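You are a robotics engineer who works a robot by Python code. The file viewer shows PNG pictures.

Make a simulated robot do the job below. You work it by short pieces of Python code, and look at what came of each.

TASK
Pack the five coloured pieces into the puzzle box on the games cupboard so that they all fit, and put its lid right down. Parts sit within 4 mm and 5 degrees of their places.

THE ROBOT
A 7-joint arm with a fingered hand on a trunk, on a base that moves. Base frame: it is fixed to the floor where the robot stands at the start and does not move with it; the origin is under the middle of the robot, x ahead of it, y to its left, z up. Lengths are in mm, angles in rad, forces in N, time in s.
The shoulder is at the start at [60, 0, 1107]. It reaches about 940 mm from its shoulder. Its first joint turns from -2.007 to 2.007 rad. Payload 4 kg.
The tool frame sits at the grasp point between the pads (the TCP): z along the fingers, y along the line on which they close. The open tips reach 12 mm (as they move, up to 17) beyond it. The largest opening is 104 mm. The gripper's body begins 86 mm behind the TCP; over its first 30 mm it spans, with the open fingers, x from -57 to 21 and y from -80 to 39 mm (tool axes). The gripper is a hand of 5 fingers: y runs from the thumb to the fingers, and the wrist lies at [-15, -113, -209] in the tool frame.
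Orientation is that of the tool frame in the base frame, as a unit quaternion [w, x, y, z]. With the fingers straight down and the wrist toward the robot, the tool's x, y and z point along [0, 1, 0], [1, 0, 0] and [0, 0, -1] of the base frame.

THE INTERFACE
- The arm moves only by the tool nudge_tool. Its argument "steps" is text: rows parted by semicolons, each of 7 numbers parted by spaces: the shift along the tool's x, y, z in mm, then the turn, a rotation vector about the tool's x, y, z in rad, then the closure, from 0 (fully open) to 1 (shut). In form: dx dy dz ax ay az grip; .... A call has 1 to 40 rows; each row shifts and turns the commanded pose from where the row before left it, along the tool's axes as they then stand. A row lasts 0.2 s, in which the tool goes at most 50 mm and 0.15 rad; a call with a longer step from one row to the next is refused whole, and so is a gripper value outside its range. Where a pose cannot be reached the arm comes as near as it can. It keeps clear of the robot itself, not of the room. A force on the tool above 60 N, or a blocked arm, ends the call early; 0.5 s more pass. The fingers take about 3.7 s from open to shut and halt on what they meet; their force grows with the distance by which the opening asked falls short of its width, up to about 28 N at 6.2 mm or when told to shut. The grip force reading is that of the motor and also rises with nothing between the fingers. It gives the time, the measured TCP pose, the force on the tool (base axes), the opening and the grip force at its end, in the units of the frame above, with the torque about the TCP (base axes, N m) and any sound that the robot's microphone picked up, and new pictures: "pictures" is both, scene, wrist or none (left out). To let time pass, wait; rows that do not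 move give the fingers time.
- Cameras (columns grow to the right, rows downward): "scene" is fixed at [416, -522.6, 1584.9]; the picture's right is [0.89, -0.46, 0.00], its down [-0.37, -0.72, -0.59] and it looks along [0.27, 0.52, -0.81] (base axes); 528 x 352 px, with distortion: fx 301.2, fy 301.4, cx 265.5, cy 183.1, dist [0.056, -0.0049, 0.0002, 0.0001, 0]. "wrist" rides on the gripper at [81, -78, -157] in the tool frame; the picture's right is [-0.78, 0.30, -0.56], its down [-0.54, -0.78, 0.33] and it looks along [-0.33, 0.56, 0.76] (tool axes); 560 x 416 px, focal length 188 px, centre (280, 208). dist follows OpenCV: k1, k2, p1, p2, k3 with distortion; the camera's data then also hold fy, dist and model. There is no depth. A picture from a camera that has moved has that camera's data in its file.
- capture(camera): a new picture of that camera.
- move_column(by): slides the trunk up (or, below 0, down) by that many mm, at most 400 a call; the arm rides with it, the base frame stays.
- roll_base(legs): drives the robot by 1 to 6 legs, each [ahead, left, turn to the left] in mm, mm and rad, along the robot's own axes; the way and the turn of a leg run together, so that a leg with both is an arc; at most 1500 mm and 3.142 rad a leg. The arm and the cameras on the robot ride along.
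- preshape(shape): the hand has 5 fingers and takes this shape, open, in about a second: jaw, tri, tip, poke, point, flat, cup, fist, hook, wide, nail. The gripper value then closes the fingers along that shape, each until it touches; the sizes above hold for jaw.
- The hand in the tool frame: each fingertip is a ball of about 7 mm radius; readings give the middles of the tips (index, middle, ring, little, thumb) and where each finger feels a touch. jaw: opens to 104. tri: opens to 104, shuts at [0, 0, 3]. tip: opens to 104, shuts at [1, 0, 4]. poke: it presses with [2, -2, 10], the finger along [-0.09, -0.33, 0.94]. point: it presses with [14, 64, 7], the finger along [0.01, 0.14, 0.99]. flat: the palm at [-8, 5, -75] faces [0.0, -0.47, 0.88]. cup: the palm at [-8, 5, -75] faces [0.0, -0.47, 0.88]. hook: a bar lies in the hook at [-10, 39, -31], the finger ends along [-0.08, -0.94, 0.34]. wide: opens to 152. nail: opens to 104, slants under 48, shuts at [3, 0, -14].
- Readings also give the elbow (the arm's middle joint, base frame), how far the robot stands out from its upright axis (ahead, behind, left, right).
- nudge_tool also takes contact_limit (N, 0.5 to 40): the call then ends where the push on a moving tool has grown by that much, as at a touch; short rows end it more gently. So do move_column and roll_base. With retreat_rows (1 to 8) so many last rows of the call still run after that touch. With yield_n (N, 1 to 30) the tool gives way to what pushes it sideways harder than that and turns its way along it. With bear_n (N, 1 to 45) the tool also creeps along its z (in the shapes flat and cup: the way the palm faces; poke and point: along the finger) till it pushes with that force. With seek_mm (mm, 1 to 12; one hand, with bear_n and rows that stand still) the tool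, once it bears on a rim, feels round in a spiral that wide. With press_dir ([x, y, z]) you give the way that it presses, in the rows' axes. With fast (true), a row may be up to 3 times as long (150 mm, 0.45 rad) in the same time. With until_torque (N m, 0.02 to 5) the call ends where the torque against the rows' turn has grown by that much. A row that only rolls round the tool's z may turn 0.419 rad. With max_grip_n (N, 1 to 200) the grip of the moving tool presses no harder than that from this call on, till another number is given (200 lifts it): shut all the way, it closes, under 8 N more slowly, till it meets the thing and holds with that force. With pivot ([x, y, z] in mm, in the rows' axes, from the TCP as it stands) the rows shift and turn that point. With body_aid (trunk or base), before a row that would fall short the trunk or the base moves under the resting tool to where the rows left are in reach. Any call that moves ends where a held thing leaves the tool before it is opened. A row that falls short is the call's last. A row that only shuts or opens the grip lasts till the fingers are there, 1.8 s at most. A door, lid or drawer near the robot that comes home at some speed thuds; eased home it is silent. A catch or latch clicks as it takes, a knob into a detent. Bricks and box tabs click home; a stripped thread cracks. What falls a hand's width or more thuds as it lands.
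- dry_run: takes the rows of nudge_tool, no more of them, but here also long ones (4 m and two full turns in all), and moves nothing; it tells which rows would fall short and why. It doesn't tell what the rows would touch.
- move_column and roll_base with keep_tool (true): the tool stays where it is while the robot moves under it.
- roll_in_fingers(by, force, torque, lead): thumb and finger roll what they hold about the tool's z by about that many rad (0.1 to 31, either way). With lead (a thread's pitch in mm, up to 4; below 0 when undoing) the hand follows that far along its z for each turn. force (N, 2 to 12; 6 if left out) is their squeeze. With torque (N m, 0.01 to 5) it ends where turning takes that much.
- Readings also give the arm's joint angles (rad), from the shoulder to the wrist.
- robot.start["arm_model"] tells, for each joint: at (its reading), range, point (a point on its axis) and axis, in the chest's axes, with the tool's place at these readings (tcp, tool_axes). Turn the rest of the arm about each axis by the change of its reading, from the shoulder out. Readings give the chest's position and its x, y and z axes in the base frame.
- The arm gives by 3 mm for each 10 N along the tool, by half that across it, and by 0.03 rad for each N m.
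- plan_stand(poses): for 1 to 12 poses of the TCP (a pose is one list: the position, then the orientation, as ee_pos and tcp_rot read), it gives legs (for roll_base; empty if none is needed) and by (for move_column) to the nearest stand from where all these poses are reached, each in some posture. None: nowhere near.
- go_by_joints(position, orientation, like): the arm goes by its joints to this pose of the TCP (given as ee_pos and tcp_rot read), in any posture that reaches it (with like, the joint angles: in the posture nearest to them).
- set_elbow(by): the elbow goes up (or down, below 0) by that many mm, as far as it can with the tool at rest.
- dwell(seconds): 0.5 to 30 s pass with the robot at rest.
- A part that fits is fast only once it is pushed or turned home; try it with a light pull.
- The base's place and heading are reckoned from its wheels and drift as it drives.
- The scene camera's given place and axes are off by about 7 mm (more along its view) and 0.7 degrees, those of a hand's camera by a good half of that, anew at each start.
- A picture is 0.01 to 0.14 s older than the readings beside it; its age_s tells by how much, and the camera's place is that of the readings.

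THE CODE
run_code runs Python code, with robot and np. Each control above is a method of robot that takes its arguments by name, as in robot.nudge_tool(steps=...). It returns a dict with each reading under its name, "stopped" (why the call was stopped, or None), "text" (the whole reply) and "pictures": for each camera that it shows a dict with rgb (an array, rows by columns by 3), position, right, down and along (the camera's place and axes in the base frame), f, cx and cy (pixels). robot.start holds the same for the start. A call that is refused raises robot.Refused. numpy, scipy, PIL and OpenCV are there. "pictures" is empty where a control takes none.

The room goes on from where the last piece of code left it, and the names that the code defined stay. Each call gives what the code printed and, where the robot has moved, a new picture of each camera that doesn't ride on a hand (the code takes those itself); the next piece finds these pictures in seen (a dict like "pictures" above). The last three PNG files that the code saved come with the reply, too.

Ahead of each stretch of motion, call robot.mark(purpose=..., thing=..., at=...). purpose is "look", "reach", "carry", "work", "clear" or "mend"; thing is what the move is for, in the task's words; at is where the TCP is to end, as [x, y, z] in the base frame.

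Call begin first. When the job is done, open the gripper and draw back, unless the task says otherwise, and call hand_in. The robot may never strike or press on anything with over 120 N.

Request:
begin()

```text
The code runs in /workdir/runs/start0.
clock: 0.0
ee_pos: [506.6, 433.2, 1044.1]
tcp_rot: [-0.001, 0.706, 0.708, 0.001]
force: [0.1, 0.5, -0.3]
torque: [0.0, -0.01, 0.0]
grip_width: 104.0
gripper_force: 0.0
shape: jaw
fingertips: [[6.7, 57.4, 3.1], [-11.3, 58.7, 4.1], [-27.7, 59.0, 0.2], [-42.4, 57.4, -18.4], [0.0, -59.2, 1.5]]
joint angles: [-1.382, 0.723, -0.778, 1.377, 0.016, 0.735, 0.857]
elbow: [103.6, 224.5, 1368.6]
trunk travel left (down, up): [-687.0, 303.0]
robot x, y, heading: [-0.5, 0.2, -0.001]
stands out: [582.0, 276.0, 477.0, 276.0]
chest position: [8.5, 9.6, 1109.4]
chest axes: [[1.0, -0.0001, -0.0079], [0.0, 1.0, -0.0094], [0.0079, 0.0094, 0.9999]]
at 0 s; pictures: scene
```

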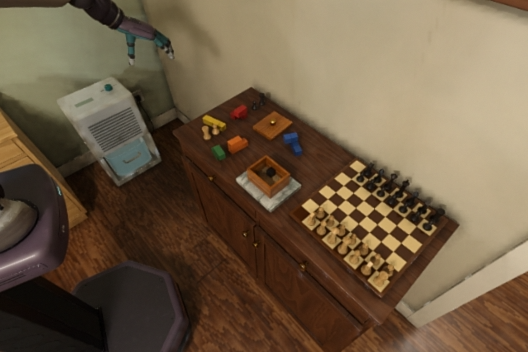

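```python
from PIL import Image
import cv2
print(robot.start.keys())
print(robot.start['arm_model'])
r=robot.capture(camera='scene'); S0=r['pictures']['scene']
print({k:v for k,v in S0.items() if k!='rgb'})
r=robot.capture(camera='wrist'); W0=r['pictures']['wrist']
print({k:v for k,v in W0.items() if k!='rgb'})
def zoom(p,box,s,name):
    im=Image.fromarray(np.asarray(p['rgb']).astype(np.uint8)).crop(box)
    im=im.resize((im.width*s,im.height*s),Image.BICUBIC); im.save(name); return im
zoom(S0,(180,80,330,220),7,'a.png')
zoom(W0,(0,0,560,416),2,'b.png')
```

```text
dict_keys(['stopped', 'text', 'clock', 'ee_pos', 'tcp_rot', 'force', 'torque', 'grip_width', 'gripper_force', 'shape', 'fingertips', 'joint angles', 'elbow', 'trunk travel left (down, up)', 'robot x, y, heading', 'stands out', 'chest position', 'chest axes', 'pictures', 'arm_model'])
{'at': [-1.38178, 0.72274, -0.77772, 1.37759, 0.01501, 0.73548, 0.85643], 'range': [[-1.95477, 1.95477], [-0.31416, 2.70526], [-2.56563, 2.56563], [0.03491, 2.6529], [-2.86234, 2.86234], [-2.00713, 2.00713], [-3.00197, 3.00197]], 'point': [[52.1, -9.4, -102.5], [51.3, -10.4, -2.5], [63.7, 57.1, 77.0], [92.7, 214.5, 262.5], [182.5, 272.0, 228.0], [373.2, 394.2, 154.9], [416.0, 395.3, 99.5]], 'axis': [[0.0079, 0.0094, -0.9999], [-0.9822, 0.1879, -0.006], [0.1184, 0.6426, 0.757], [-0.5973, 0.6551, -0.4627], [0.8012, 0.5133, -0.3074], [-0.5977, 0.6633, -0.4502], [0.6124, 0.0153, -0.7904]], 'slides': [False, False, False, False, False, False, False], 'tcp': [489.4, 413.2, -52.5], 'tool_axes': [[-0.0007, 0.9998, 0.0188], [0.9999, 0.0004, 0.0133], [0.0133, 0.0188, -0.9997]]}
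{'position': array([ 416. , -522.6, 1584.9]), 'right': array([ 0.8891, -0.4577,  0.    ]), 'down': array([-0.3695, -0.7178, -0.5901]), 'along': array([ 0.2701,  0.5247, -0.8073]), 'f': 301.2, 'cx': 265.5, 'cy': 183.1, 'fy': 301.4, 'dist': array([ 0.056 , -0.0049,  0.0002,  0.0001,  0.    ]), 'model': 'radial', 'age_s': 0.028}
{'position': array([ 426.7,  514.2, 1200.1]), 'right': array([ 0.2971, -0.7766,  0.5556]), 'down': array([-0.7774, -0.5346, -0.3314]), 'along': array([ 0.5543, -0.3335, -0.7625]), 'f': 187.5, 'cx': 280.0, 'cy': 208.0, 'age_s': 0.031}
at 0 s; pictures: a.png, b.png
```

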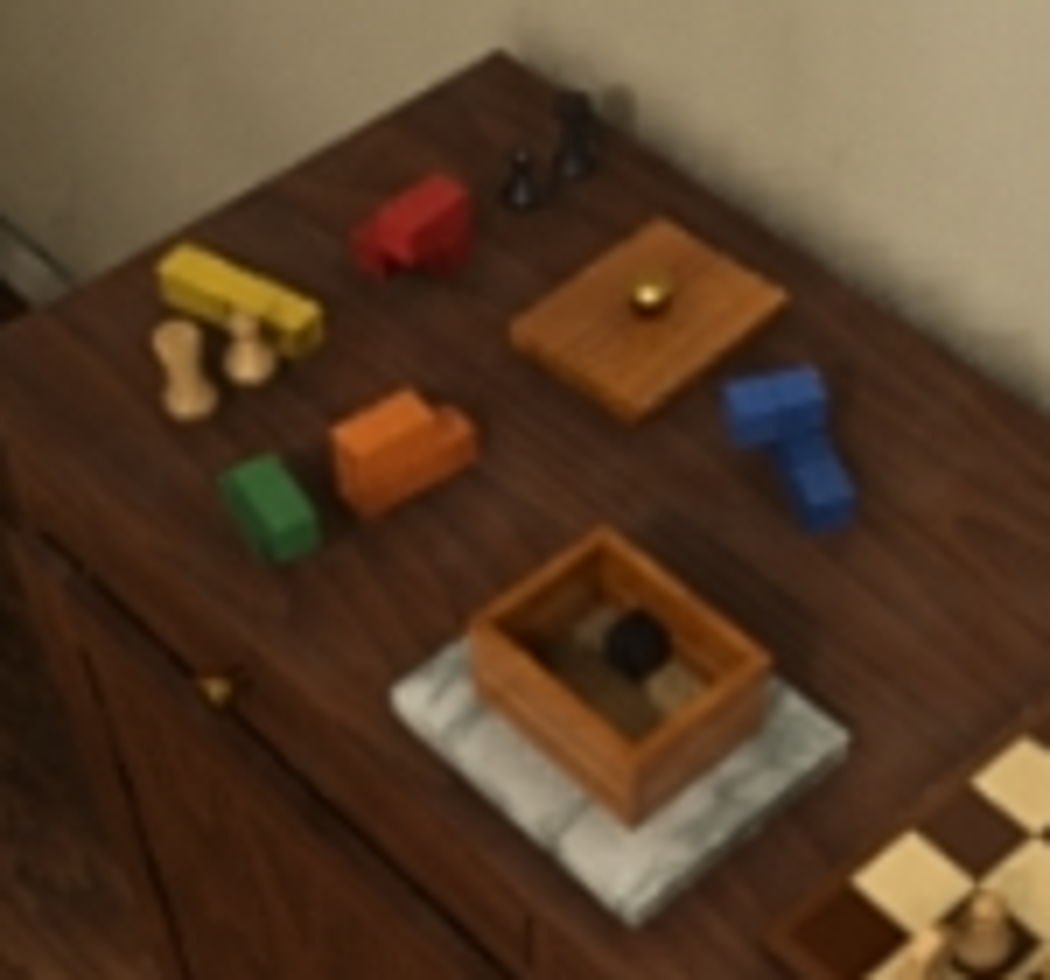

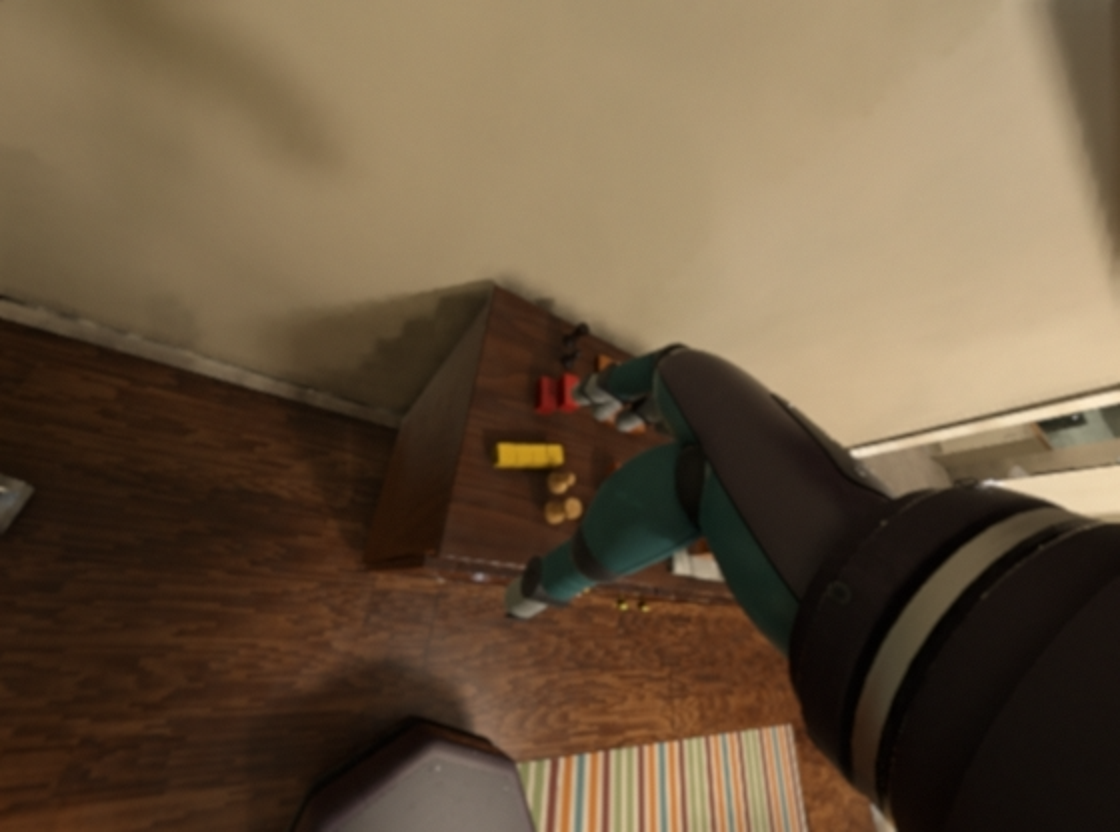

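```python
from scipy.spatial.transform import Rotation as Rot
def avgcap(cam,n=8):
    ps=[robot.capture(camera=cam)['pictures'][cam] for i in range(n)]
    p=dict(ps[-1]); p['rgb']=np.mean([q['rgb'].astype(float) for q in ps],0); 
    p['sd']=np.std([q['rgb'].astype(float) for q in ps],0).mean()
    return p
def KD(p):
    K=np.array([[p['f'],0,p['cx']],[0,p.get('fy',p['f']),p['cy']],[0,0,1.]]); D=np.array(p.get('dist',np.zeros(5)),float); return K,D
def camR(p):
    R=np.array([p['right'],p['down'],p['along']],float); U,_,V=np.linalg.svd(R); return U@V
def proj(p,X):
    K,D=KD(p); X=np.atleast_2d(X).astype(float); Xc=(X-p['position'])@camR(p).T
    return cv2.projectPoints(Xc,np.zeros(3),np.zeros(3),K,D)[0][:,0]
def ray(p,uv):
    K,D=KD(p); n=cv2.undistortPoints(np.array([[uv]],float),K,D)[0,0]
    d=camR(p).T@np.array([n[0],n[1],1]); return d/np.linalg.norm(d)
def onz(p,uv,z):
    d=ray(p,uv); return p['position']+d*(z-p['position'][2])/d[2]
def tri(obs):
    A=np.zeros((3,3));b=np.zeros(3)
    for p,uv in obs:
        d=ray(p,uv);M=np.eye(3)-np.outer(d,d);A+=M;b+=M@p['position']
    X=np.linalg.solve(A,b); return X,[np.round(proj(p,X)[0]-uv,1) for p,uv in obs]
def zoom(p,box,s,name,gamma=1.0):
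    a=np.asarray(p['rgb']).astype(np.float32)[box[1]:box[3],box[0]:box[2]]
    a=cv2.resize(a,None,fx=s,fy=s,interpolation=cv2.INTER_CUBIC)
    a=(np.clip(a/255,0,1)**gamma*255).astype(np.uint8)
    im=Image.fromarray(a); 
    if name: im.save(name)
    return im
np.set_printoptions(precision=2,suppress=True,linewidth=150)
S0=avgcap('scene',12);W0=avgcap('wrist',12);print(S0['sd'],W0['sd'])
zoom(S0,(230,125,310,215),12,'a.png',0.7)
zoom(S0,(195,85,285,165),12,'b.png',0.7)
zoom(W0,(210,130,330,300),6,'c.png',0.7)
print(tri([(S0,(180+497/7-.5,80+50/7-.5)),(W0,(247,142.5))]))
```

```text
0.7163395527160742 5.499710400246889
(array([874.1 , 507.52, 765.21]), [array([ 0.3, -0.7]), array([-0.4,  1. ])])
at 0 s; pictures: a.png, b.png, c.png
```

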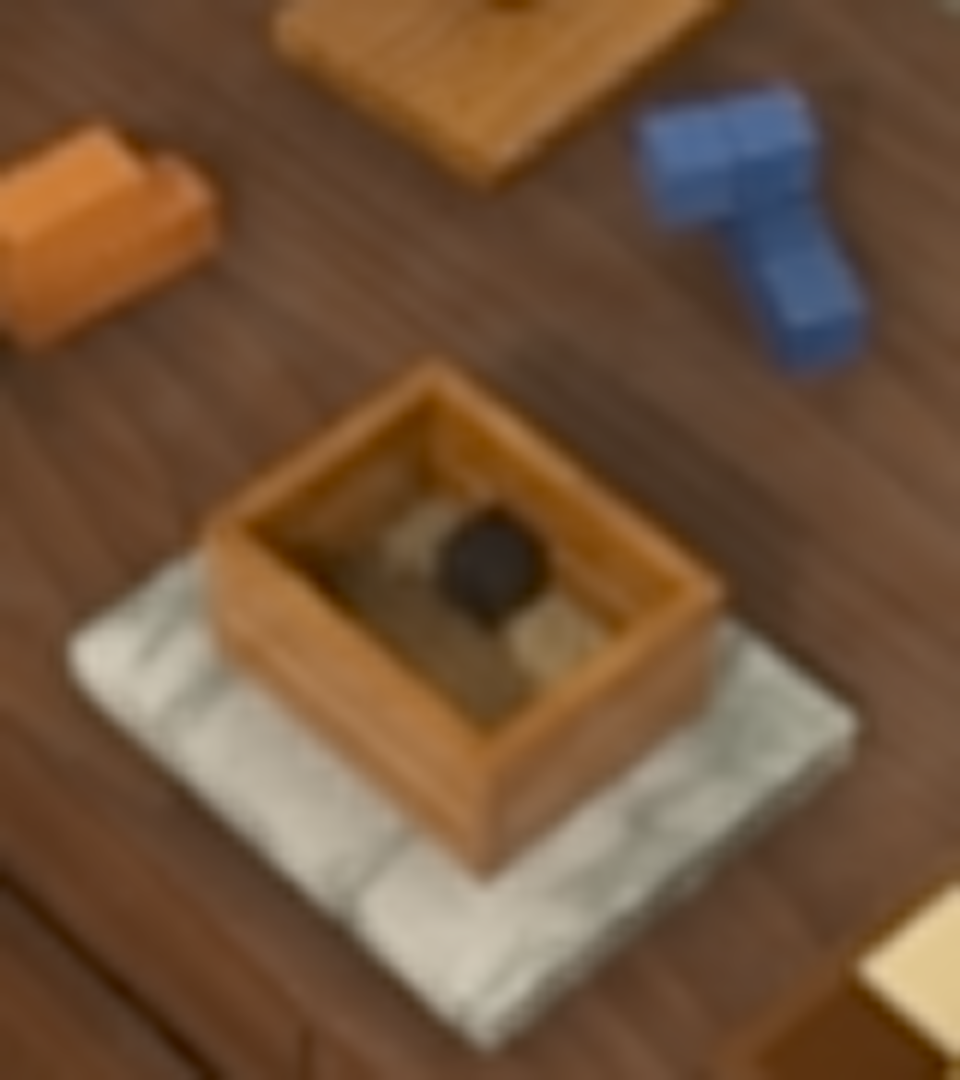

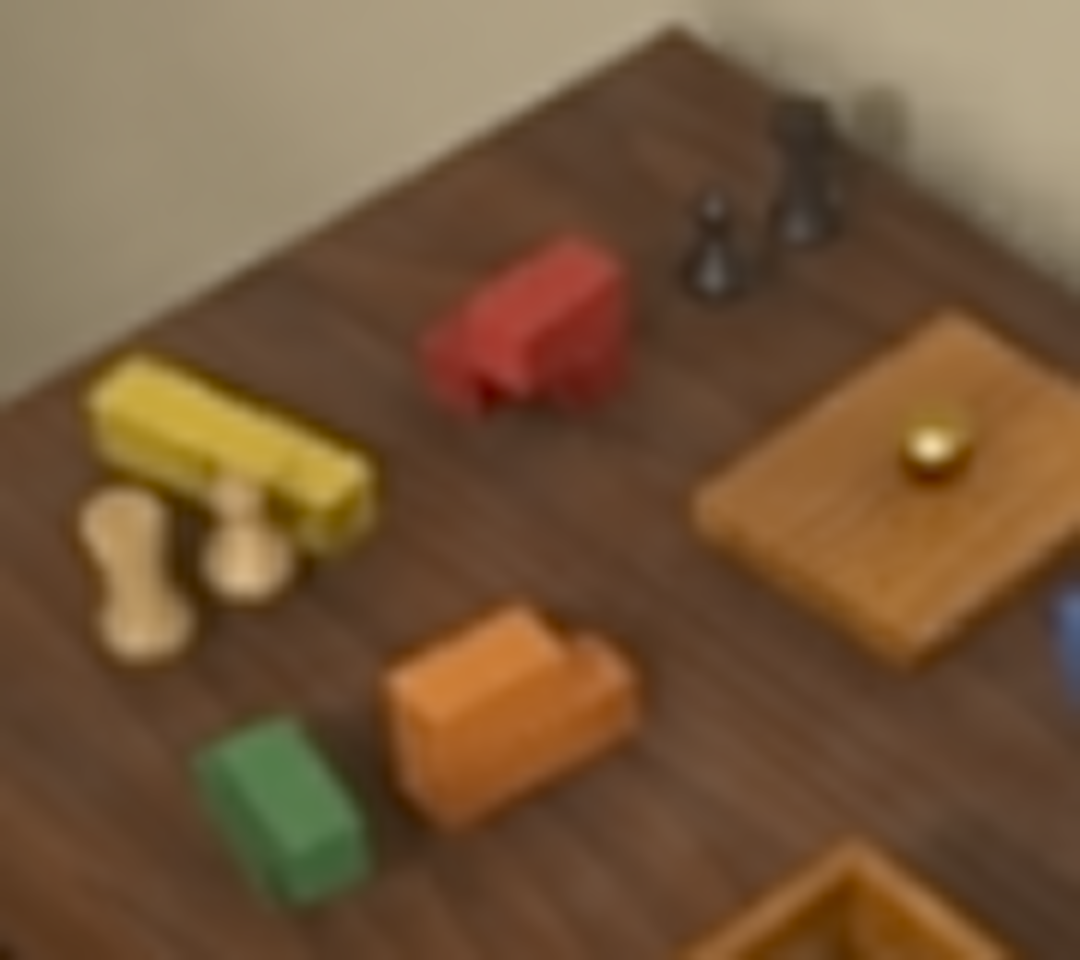

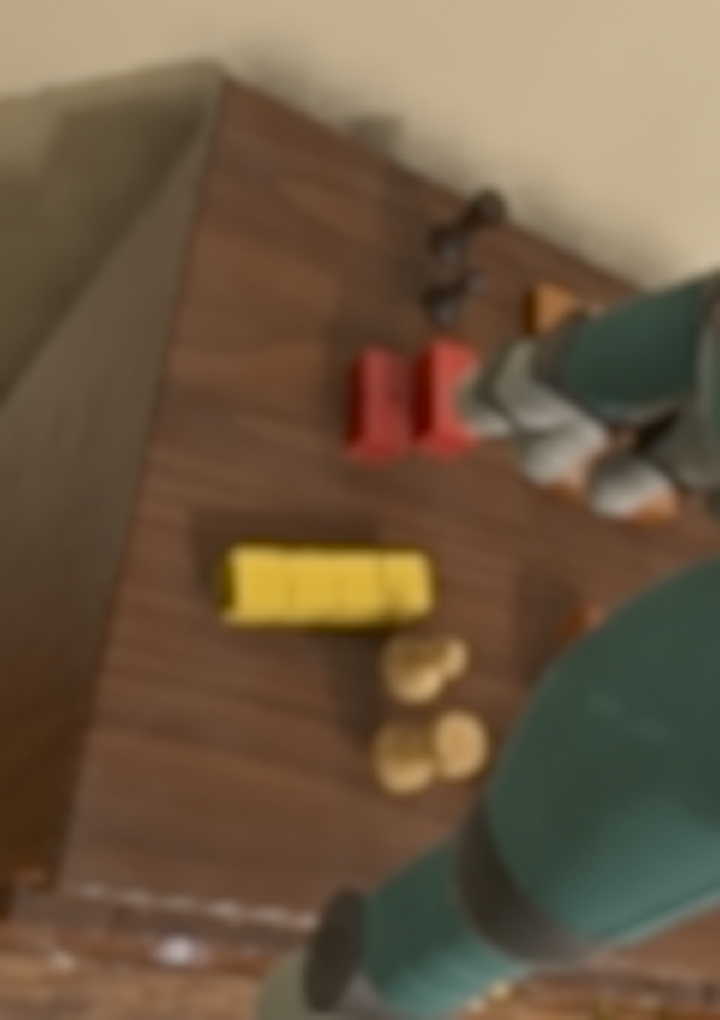

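```python
def Z(box,s): return lambda x,y:(box[0]+(x+.5)/s-.5,box[1]+(y+.5)/s-.5)
a=Z((230,125),12);b=Z((195,85),12);c=Z((210,130),6)
print('corner',tri([(S0,b(675,25)),(W0,c(228,78))]))
print('yel top far-left',tri([(S0,b(135,355)),(W0,c(232,547))]))
print('yel top near-left',tri([(S0,b(88,397)),(W0,c(232,620))]))
print('yel top far-right',tri([(S0,b(372,465)),(W0,c(432,552))]))
print('rook top',tri([(S0,b(122,518)),(W0,c(461,742))]))
for z in (760,770):
    print('z',z)
    for n,uv,h in [('slabL',a(68,650),15),('slabN',a(487,1030),15),('slabR',a(858,715),15),('boxF',a(435,360),70),('boxL',a(205,528),70),('boxN',a(487,765),70),('boxR',a(724,585),70),('boxNb',a(487,880),15),
       ('lidL',b(693,500),10),('lidF',b(955,312),10),('lidN',b(905,645),10),('knob',b(935,440),25),
       ('g1',b(196,762),24),('g2',b(288,716),24),('g3',b(364,818),24),('g4',b(280,862),24),
       ('o1',b(385,675),48),('o2',b(520,603),48),('o3',b(567,652),48),('o4',b(432,725),48),
       ('y1',b(135,355),24),('y2',b(88,397),24),('y3',b(372,465),24),('y4',b(330,508),24),
       ('b1',a(635,108),48),('b2',a(797,85),48),('b3',a(820,150),48),('b4',a(655,175),48),('b5',a(865,300),24),('b6',a(785,320),24),
       ('r1',b(575,232),48),('r2',b(627,270),48),('r3',b(515,350),48),('r4',b(465,310),48)]:
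        print(n,onz(S0,uv,z+h))
```

```text
corner (array([874.77, 506.  , 765.95]), [array([ 0.3, -0.7]), array([-0.3,  1. ])])
yel top far-left (array([632.71, 402.3 , 788.09]), [array([ 0.9, -0.9]), array([-0.8,  1.8])])
yel top near-left (array([608.85, 389.  , 787.17]), [array([ 0.3, -0.2]), array([-0.2,  0.6])])
yel top far-right (array([681.19, 316.67, 791.74]), [array([ 1.1, -1.1]), array([-0.8,  2. ])])
rook top (array([593.23, 292.08, 825.5 ]), [array([ 1. , -0.8]), array([-0.7,  1.8])])
z 760
slabL [604.71  66.68 775.  ]
slabN [651.55 -96.58 775.  ]
slabR [789.94 -53.98 775.  ]
boxF [723.37  72.36 830.  ]
boxL [641.11  47.36 830.  ]
boxN [672.15 -55.99 830.  ]
boxR [755.12 -33.13 830.  ]
boxNb [673.27 -55.32 775.  ]
lidL [768.1  273.33 770.  ]
lidF [886.25 314.57 770.  ]
lidN [798.84 184.53 770.  ]
knob [842.86 247.93 785.  ]
g1 [580.9 226.2 784. ]
g2 [612.42 231.19 784.  ]
g3 [616.85 182.67 784.  ]
g4 [588.33 177.95 784.  ]
o1 [638.29 210.96 808.  ]
o2 [686.06 220.01 808.  ]
o3 [690.13 195.   808.  ]
o4 [642.63 186.1  808.  ]
y1 [628.87 403.91 784.  ]
y2 [608.15 391.81 784.  ]
y3 [677.65 320.83 784.  ]
y4 [658.17 308.71 784.  ]
b1 [832.35 151.9  808.  ]
b2 [880.76 137.88 808.  ]
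b3 [872.89 111.08 808.  ]
b4 [824.03 124.71 808.  ]
b5 [866.99  70.95 784.  ]
b6 [841.76  74.99 784.  ]
r1 [771.94 366.98 808.  ]
r2 [779.12 342.23 808.  ]
r3 [730.95 323.67 808.  ]
r4 [724.45 348.36 808.  ]
z 770
slabL [602.38  59.4  785.  ]
slabN [ 648.64 -101.84  785.  ]
slabR [785.32 -59.77 785.  ]
boxF [719.3   64.48 840.  ]
boxL [638.13  39.81 840.  ]
boxN [668.76 -62.17 840.  ]
boxR [750.62 -39.61 840.  ]
boxNb [670.09 -61.09 785.  ]
lidL [763.78 263.56 780.  ]
lidF [880.48 304.3  780.  ]
lidN [794.14 175.85 780.  ]
knob [837.52 238.29 795.  ]
g1 [578.84 216.85 794.  ]
g2 [609.97 221.78 794.  ]
g3 [614.34 173.87 794.  ]
g4 [586.17 169.2  794.  ]
o1 [635.42 201.52 818.  ]
o2 [682.59 210.45 818.  ]
o3 [686.6  185.77 818.  ]
o4 [639.71 176.97 818.  ]
y1 [626.21 392.34 794.  ]
y2 [605.75 380.4  794.  ]
y3 [674.38 310.3  794.  ]
y4 [655.14 298.33 794.  ]
b1 [826.99 143.21 818.  ]
b2 [874.77 129.38 818.  ]
b3 [867.01 102.92 818.  ]
b4 [818.77 116.38 818.  ]
b5 [861.36  63.54 794.  ]
b6 [836.44  67.53 794.  ]
r1 [767.36 355.53 818.  ]
r2 [774.44 331.1  818.  ]
r3 [726.9  312.77 818.  ]
r4 [720.48 337.15 818.  ]
at 0 s; pictures: none, as the robot has not moved
```

```python
def q2R(q): return Rot.from_quat([q[1],q[2],q[3],q[0]])
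def R2q(R): q=R.as_quat(); return [float(q[3]),float(q[0]),float(q[1]),float(q[2])]
R0=Rot.from_matrix(np.array([[0,1,0],[1,0,0],[0,0,-1]]).T)
def Ryaw(deg): return Rot.from_euler('z',deg,degrees=True)*R0
class St: pass
st=St(); st.p=np.array(robot.start['ee_pos'],float); st.R=q2R(robot.start['tcp_rot']); st.g=0.; st.last=robot.start
def yawof(R): 
    y=R.as_matrix()[:,1]; return np.degrees(np.arctan2(y[1],y[0]))
def rows_from(poses,p=None,R=None):
    p=st.p if p is None else p; R=st.R if R is None else R; out=[]
    for P,Q,g in poses:
        d=R.inv().apply(P-p); a=(R.inv()*Q).as_rotvec()
        out.append('%.3f %.3f %.3f %.5f %.5f %.5f %.4f'%(*d,*a,g)); p,R=P,Q
    return '; '.join(out)
def path(wps,v=40.,w=0.13,blend=True):
    """wps: list of (pos,Rot,grip). smooth path with eased ends"""
    P=[st.p]+[np.array(x[0],float) for x in wps]; Q=[st.R]+[x[1] for x in wps]; G=[st.g]+[x[2] for x in wps]
    rv=[np.zeros(3)]
    L=[max(np.linalg.norm(P[i+1]-P[i])/v,(Q[i].inv()*Q[i+1]).magnitude()/w,1e-3) for i in range(len(wps))]
    T=np.r_[0,np.cumsum(L)]; tot=T[-1]
    from scipy.spatial.transform import Slerp
    sl=Slerp(T,Rot.concatenate(Q)); P=np.array(P)
    n=int(np.ceil(tot+1.0)); n=max(n,2)
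    wts=np.ones(n); wts[0]=wts[-1]=0.5; s=np.cumsum(wts)/wts.sum()*tot
    out=[]
    for t in s:
        t=min(t,tot); h=min(0.5,t,tot-t) if blend else 0
        ts=np.clip(np.linspace(t-h,t+h,5),0,tot)
        out.append((np.array([np.interp(ts,T,P[:,k]).mean() for k in range(3)]),sl(ts).mean(),float(np.interp(t,T,G))))
    return out
def show(r):
    R=q2R(r['tcp_rot']); z=R.as_matrix()[:,2]
    print('t',r['clock'],'stop',r['stopped'],'p',r['ee_pos'],'err',np.array(r['ee_pos'])-st.p,'yaw %.1f'%yawof(R),'z',np.round(z,3).tolist(),'F',r['force'],'T',r['torque'],'w',r['grip_width'],'gf',r['gripper_force'])
def run(poses,**kw):
    r=robot.nudge_tool(steps=rows_from(poses),**kw); st.last=r
    st.p,st.R,st.g=poses[-1]; show(r)
    if r['stopped']:
        st.p=np.array(r['ee_pos'],float); st.R=q2R(r['tcp_rot']); print(r['text'])
    return r
def dry(poses):
    print(robot.dry_run(steps=rows_from(poses))['text'])
W=[W0]
def wpic(n=10):
    p=avgcap('wrist',n); p['ee']=np.array(st.last['ee_pos']); p['q']=st.last['tcp_rot']; p['tips']=np.array(st.last['fingertips']); W.append(p); print('W',len(W)-1,p['position']); return p
W0['ee']=np.array(robot.start['ee_pos']);W0['q']=robot.start['tcp_rot'];W0['tips']=np.array(robot.start['fingertips'])
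ps=path([([715,205,915],Ryaw(10),0)]); dry(ps)
robot.mark(purpose='look',thing='coloured pieces',at=[715,205,915])
r=run(ps); print(r['text'])
p=wpic(); zoom(p,(0,0,560,416),2,'a.png',0.8)
```

```text
every row is in reach
fingertips at the last pose, as now bent (base frame): [[768.0, 218.0, 911.0], [771.0, 202.0, 911.0], [774.0, 185.0, 915.0], [775.0, 170.0, 934.0], [653.0, 192.0, 913.0]]
t 3.5 stop None p [711.0, 202.5, 914.9] err [-4.  -2.5 -0.1] yaw 9.8 z [-0.004, 0.001, -1.0] F [-0.4, 0.1, -0.2] T [0.0, 0.01, -0.01] w 104.0 gf 0.0
clock: 3.5
ee_pos: [711.0, 202.5, 914.9]
tcp_rot: [-0.002, 0.644, 0.765, -0.001]
force: [-0.4, 0.1, -0.2]
torque: [0.0, 0.01, -0.01]
grip_width: 104.0
gripper_force: 0.0
shape: jaw
fingertips: [[6.7, 57.4, 3.1], [-11.3, 58.7, 4.1], [-27.7, 59.0, 0.2], [-42.4, 57.4, -18.4], [0.0, -59.2, 1.5]]
joint angles: [-0.394, 0.888, -0.175, 1.306, 0.154, 0.311, 0.03]
elbow: [309.9, 105.0, 1327.1]
joints allow a turn about the tool's z of: [1.571, -1.571]
trunk travel left (down, up): [-687.0, 303.0]
robot x, y, heading: [-0.6, 0.2, -0.001]
stands out: [789.0, 276.0, 278.0, 276.0]
chest position: [9.9, 9.4, 1109.8]
chest axes: [[1.0, -0.0001, -0.0089], [0.0, 1.0, -0.0085], [0.0089, 0.0085, 0.9999]]
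W 1 [ 621.1  268.1 1070.9]
at 4 s; pictures: scene, a.png
```

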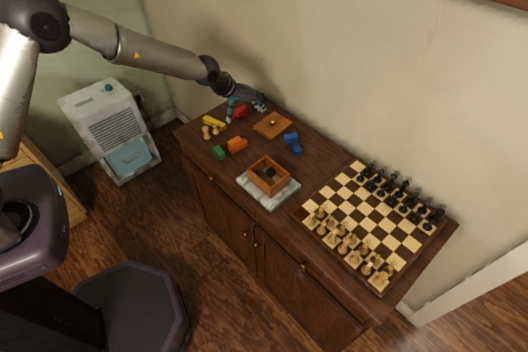

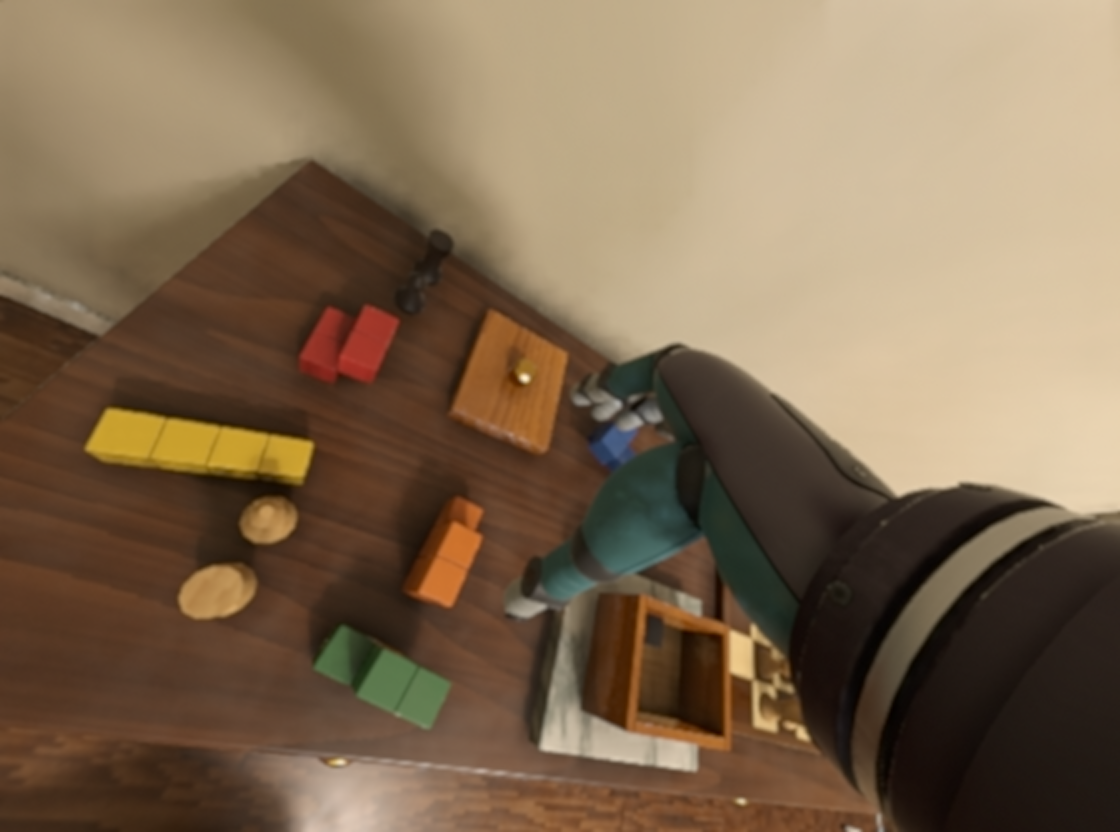

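```python
def virt(p,target,half=70,size=840,up=(1,0,0),down=False):
    """virtual pinhole view from the same place, aimed at target"""
    target=np.array(target,float); d=target-p['position']; dist=np.linalg.norm(d); al=d/dist
    if down: al=np.array([0,0,-1.])
    ri=np.cross(al,np.array(up,float)); ri/=np.linalg.norm(ri); dn=np.cross(al,ri)
    f=size/2/half*(d@al)
    q=dict(position=p['position'],right=ri,down=dn,along=al,f=f,cx=size/2-f*(d@ri)/(d@al),cy=size/2-f*(d@dn)/(d@al))
    u,v=np.meshgrid(np.arange(size),np.arange(size))
    D=((u-q['cx'])/f)[...,None]*ri+((v-q['cy'])/f)[...,None]*dn+al
    Xc=D@camR(p).T; x=Xc[...,0]/Xc[...,2]; y=Xc[...,1]/Xc[...,2]; K,Dd=KD(p); r2=x*x+y*y; k=1+Dd[0]*r2+Dd[1]*r2*r2
    xd=x*k+2*Dd[2]*x*y+Dd[3]*(r2+2*x*x); yd=y*k+Dd[2]*(r2+2*y*y)+2*Dd[3]*x*y
    q['rgb']=cv2.remap(np.asarray(p['rgb'],np.float32),(xd*K[0,0]+K[0,2]).astype(np.float32),(yd*K[1,1]+K[1,2]).astype(np.float32),cv2.INTER_CUBIC)
    return q
def save(q,name,gamma=0.75):
    Image.fromarray((np.clip(np.asarray(q['rgb'],float)/255,0,1)**gamma*255).astype(np.uint8)).save(name)
save(virt(W[1],[630,210,790],90,900),'a.png');save(virt(W[1],[750,350,790],70),'b.png');save(virt(W[1],[700,0,810],100),'c.png')
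import itertools
shapes={'Y':[(0,0,0),(1,0,0),(2,0,0),(3,0,0)],
'G':[(0,0,0),(1,0,0),(1,0,1),(2,0,1)],
'O':[(0,0,0),(1,0,0),(2,0,0),(0,0,1),(1,0,1)],
'R':[(0,1,0),(1,1,0),(1,0,0),(0,0,1),(1,0,1)],
'B':[(1,0,0),(1,-1,0),(1,-2,0),(1,0,1),(0,0,1)]}
def solve(block,allrot=False):
    cells={(i,j,k) for i in range(3) for j in range(4) for k in range(2)}-{block}
    rots=[np.round(m).astype(int) for m in (Rot.create_group('O').as_matrix() if allrot else Rot.from_euler('z',np.array([0,90,180,270])[:,None],degrees=True).as_matrix())]
    pl={}
    for n,s in shapes.items():
        d={}
        for ri,M in enumerate(rots):
            c=np.array(s)@M.T
            for o in itertools.product(range(3),range(4),range(2)):
                t=np.array(o)-c.min(0); f=frozenset(map(tuple,(c+t).tolist()))
                if f<=cells: d.setdefault(f,(ri,t))
        pl[n]=d
    sols=[]
    def rec(left,names,cur):
        if not names: sols.append(dict(cur)); return
        for f,v in pl[names[0]].items():
            if f<=left: rec(left-f,names[1:],cur+[(names[0],(f,v))])
    rec(frozenset(cells),list(shapes),[]); return sols
def pr(s):
    g={c:n for n,(f,v) in s.items() for c in f}
    for i in (2,1,0): print('   '.join(''.join(g.get((i,j,k),'#') for j in (3,2,1,0)) for k in (0,1)))
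    print({n:v for n,(f,v) in s.items()})
for blk in [(2,2,0),(2,1,0),(1,2,0),(1,1,0)]:
    s=solve(blk); print('block',blk,len(s),len(solve(blk,True)))
    for x in s: pr(x)
```

```text
block (2, 2, 0) 1 1
B#RR   YYYY
BGGR   GGRR
BOOO   BBOO
{'Y': (1, array([2, 0, 1])), 'G': (1, array([1, 1, 0])), 'O': (1, array([0, 0, 0])), 'R': (3, array([1, 1, 0])), 'B': (1, array([0, 2, 0]))}
block (2, 1, 0) 0 0
block (1, 2, 0) 0 1
block (1, 1, 0) 0 1
at 4 s; pictures: a.png, b.png, c.png
```

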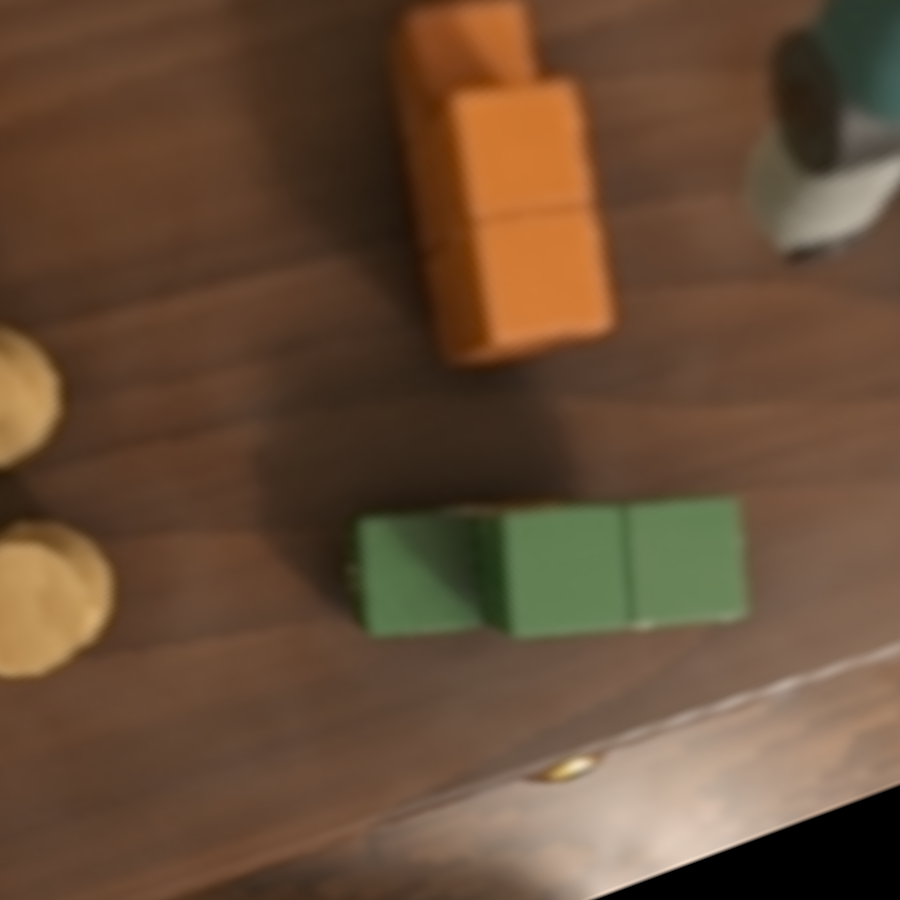

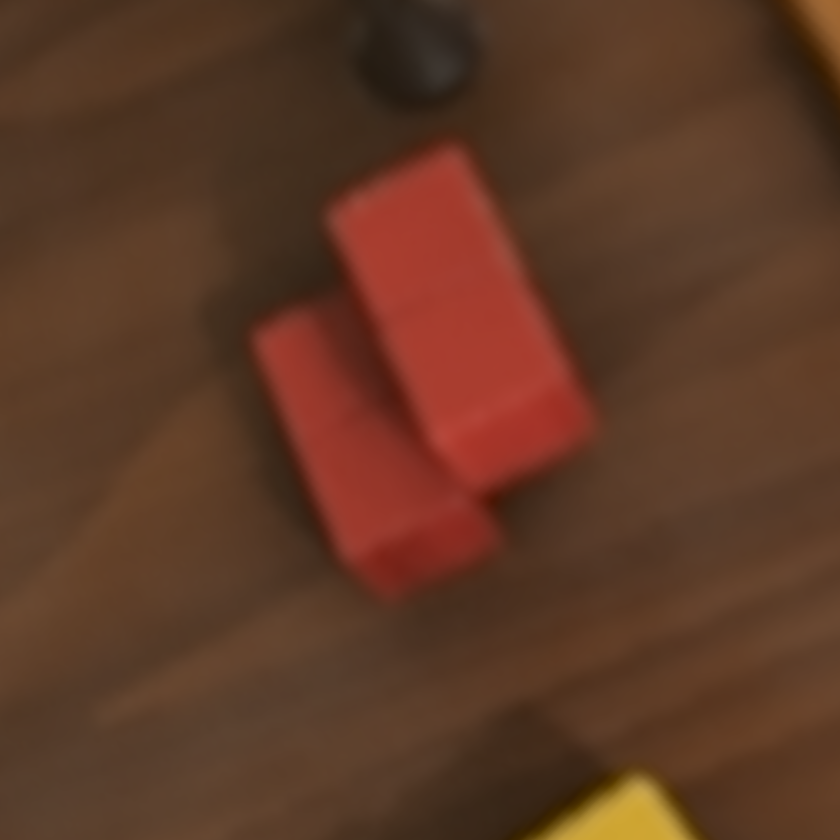

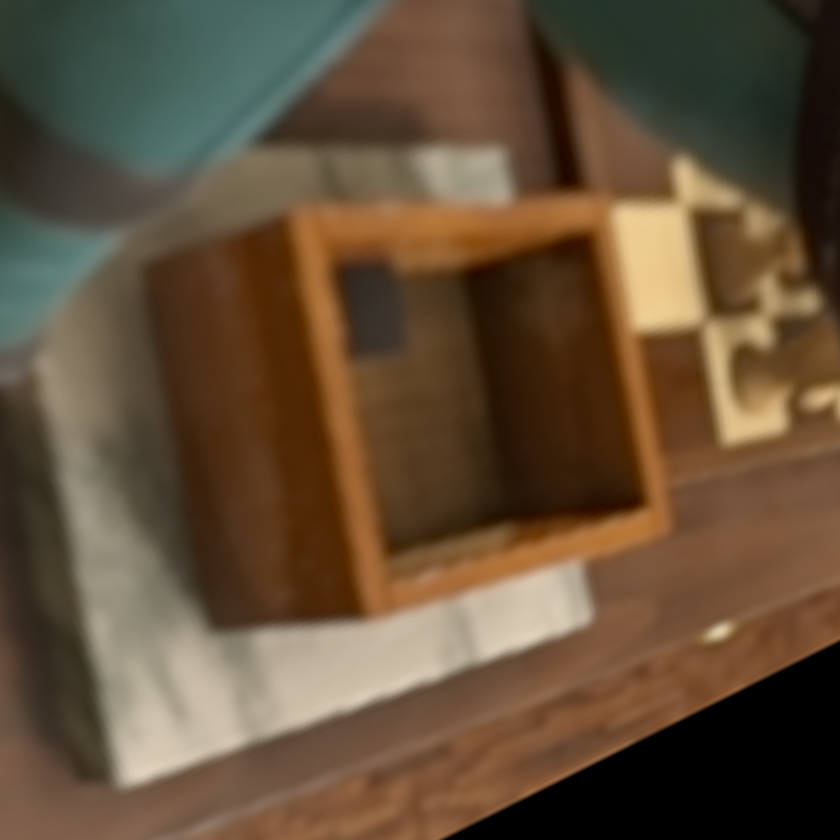

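```python
va=virt(W[1],[630,210,790],90,900);vb=virt(W[1],[750,350,790],70);vc=virt(W[1],[700,0,810],100)
print('boxF',tri([(S0,a(435,360)),(vc,(290,207))]))
print('boxL',tri([(S0,a(205,528)),(vc,(367,617))]))
print('boxN',tri([(S0,a(487,765)),(vc,(672,530))]))
print('boxR',tri([(S0,a(724,585)),(vc,(608,195))]))
print('slabL',tri([(S0,a(68,650)),(vc,(117,785))]))
print('slabN',tri([(S0,a(487,1030)),(vc,(593,622))]))
print('o1',tri([(S0,b(385,675)),(va,(495,345))]))
print('o2',tri([(S0,b(520,603)),(va,(450,95))]))
print('o3',tri([(S0,b(567,652)),(va,(577,80))]))
print('o4',tri([(S0,b(432,725)),(va,(615,328))]))
print('g1',tri([(S0,b(280,862)),(va,(750,617))]))
print('g2',tri([(S0,b(364,818)),(va,(738,497))]))
print('r1',tri([(S0,b(575,232)),(vb,(328,215))]))
print('r2',tri([(S0,b(627,270)),(vb,(458,143))]))
print('r3',tri([(S0,b(515,350)),(vb,(565,370))]))
for n,u,v in [('lidL',b(693,500),(450,412)),('lidF',b(955,312),(492,309)),('lidN',b(905,645),(546,449)),('knob',b(935,440),(524,371))]:
    print(n,tri([(S0,u),(W[1],(v[0]/2-.25,v[1]/2-.25))]))
save(virt(W[1],[830,240,780],90),'a.png')
```

```text
boxF (array([724.84,  67.6 , 837.97]), [array([ 1.1, -0.8]), array([-5.6, 21.3])])
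boxL (array([644.36,  43.31, 835.75]), [array([ 1.4, -0.6]), array([-5.4, 23.4])])
boxN (array([673.38, -60.28, 837.75]), [array([ 1. , -0.6]), array([-3.5, 14.3])])
boxR (array([755.38, -37.05, 837.97]), [array([ 0.9, -0.7]), array([-4.1, 13.7])])
slabL (array([609.71,  62.84, 779.48]), [array([ 1.7, -0.5]), array([-6.9, 28.6])])
slabN (array([654.89, -99.6 , 781.11]), [array([ 1.4, -0.7]), array([-3.7, 16.8])])
o1 (array([643.08, 207.07, 812.03]), [array([ 1.6, -0.5]), array([-5.5, 31.1])])
o2 (array([689.42, 215.5 , 813.9 ]), [array([ 1.2, -0.7]), array([-3. , 28.5])])
o3 (array([693.67, 191.13, 813.53]), [array([ 1.3, -0.7]), array([-3.4, 28.3])])
o4 (array([647.3 , 183.36, 811.08]), [array([ 1.5, -0.5]), array([-5. , 28.4])])
g1 (array([590.23, 155.58, 807.77]), [array([ 2.1, -0.4]), array([-7.8, 36.2])])
g2 (array([615.46, 158.62, 810.59]), [array([ 1.5, -0.4]), array([-5.6, 26.8])])
r1 (array([769.64, 355.16, 820.53]), [array([ 0.5, -0.6]), array([ 6.3, 19.5])])
r2 (array([778.9 , 333.93, 818.66]), [array([ 0.7, -0.9]), array([ 9. , 27.1])])
r3 (array([735.31, 318.6 , 816.35]), [array([ 1.4, -1.3]), array([ 9.6, 48. ])])
lidL (array([767.29, 263.28, 782.62]), [array([ 0.8, -0.8]), array([-1.6,  2.1])])
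lidF (array([879.13, 298.59, 788.75]), [array([ 0.4, -0.8]), array([-0.8,  1.6])])
lidN (array([799.07, 175.88, 784.08]), [array([ 1.2, -1.2]), array([-1.9,  2.8])])
knob (array([840.3 , 238.27, 798.57]), [array([ 0.7, -0.9]), array([-1.2,  2. ])])
at 4 s; pictures: a.png
```

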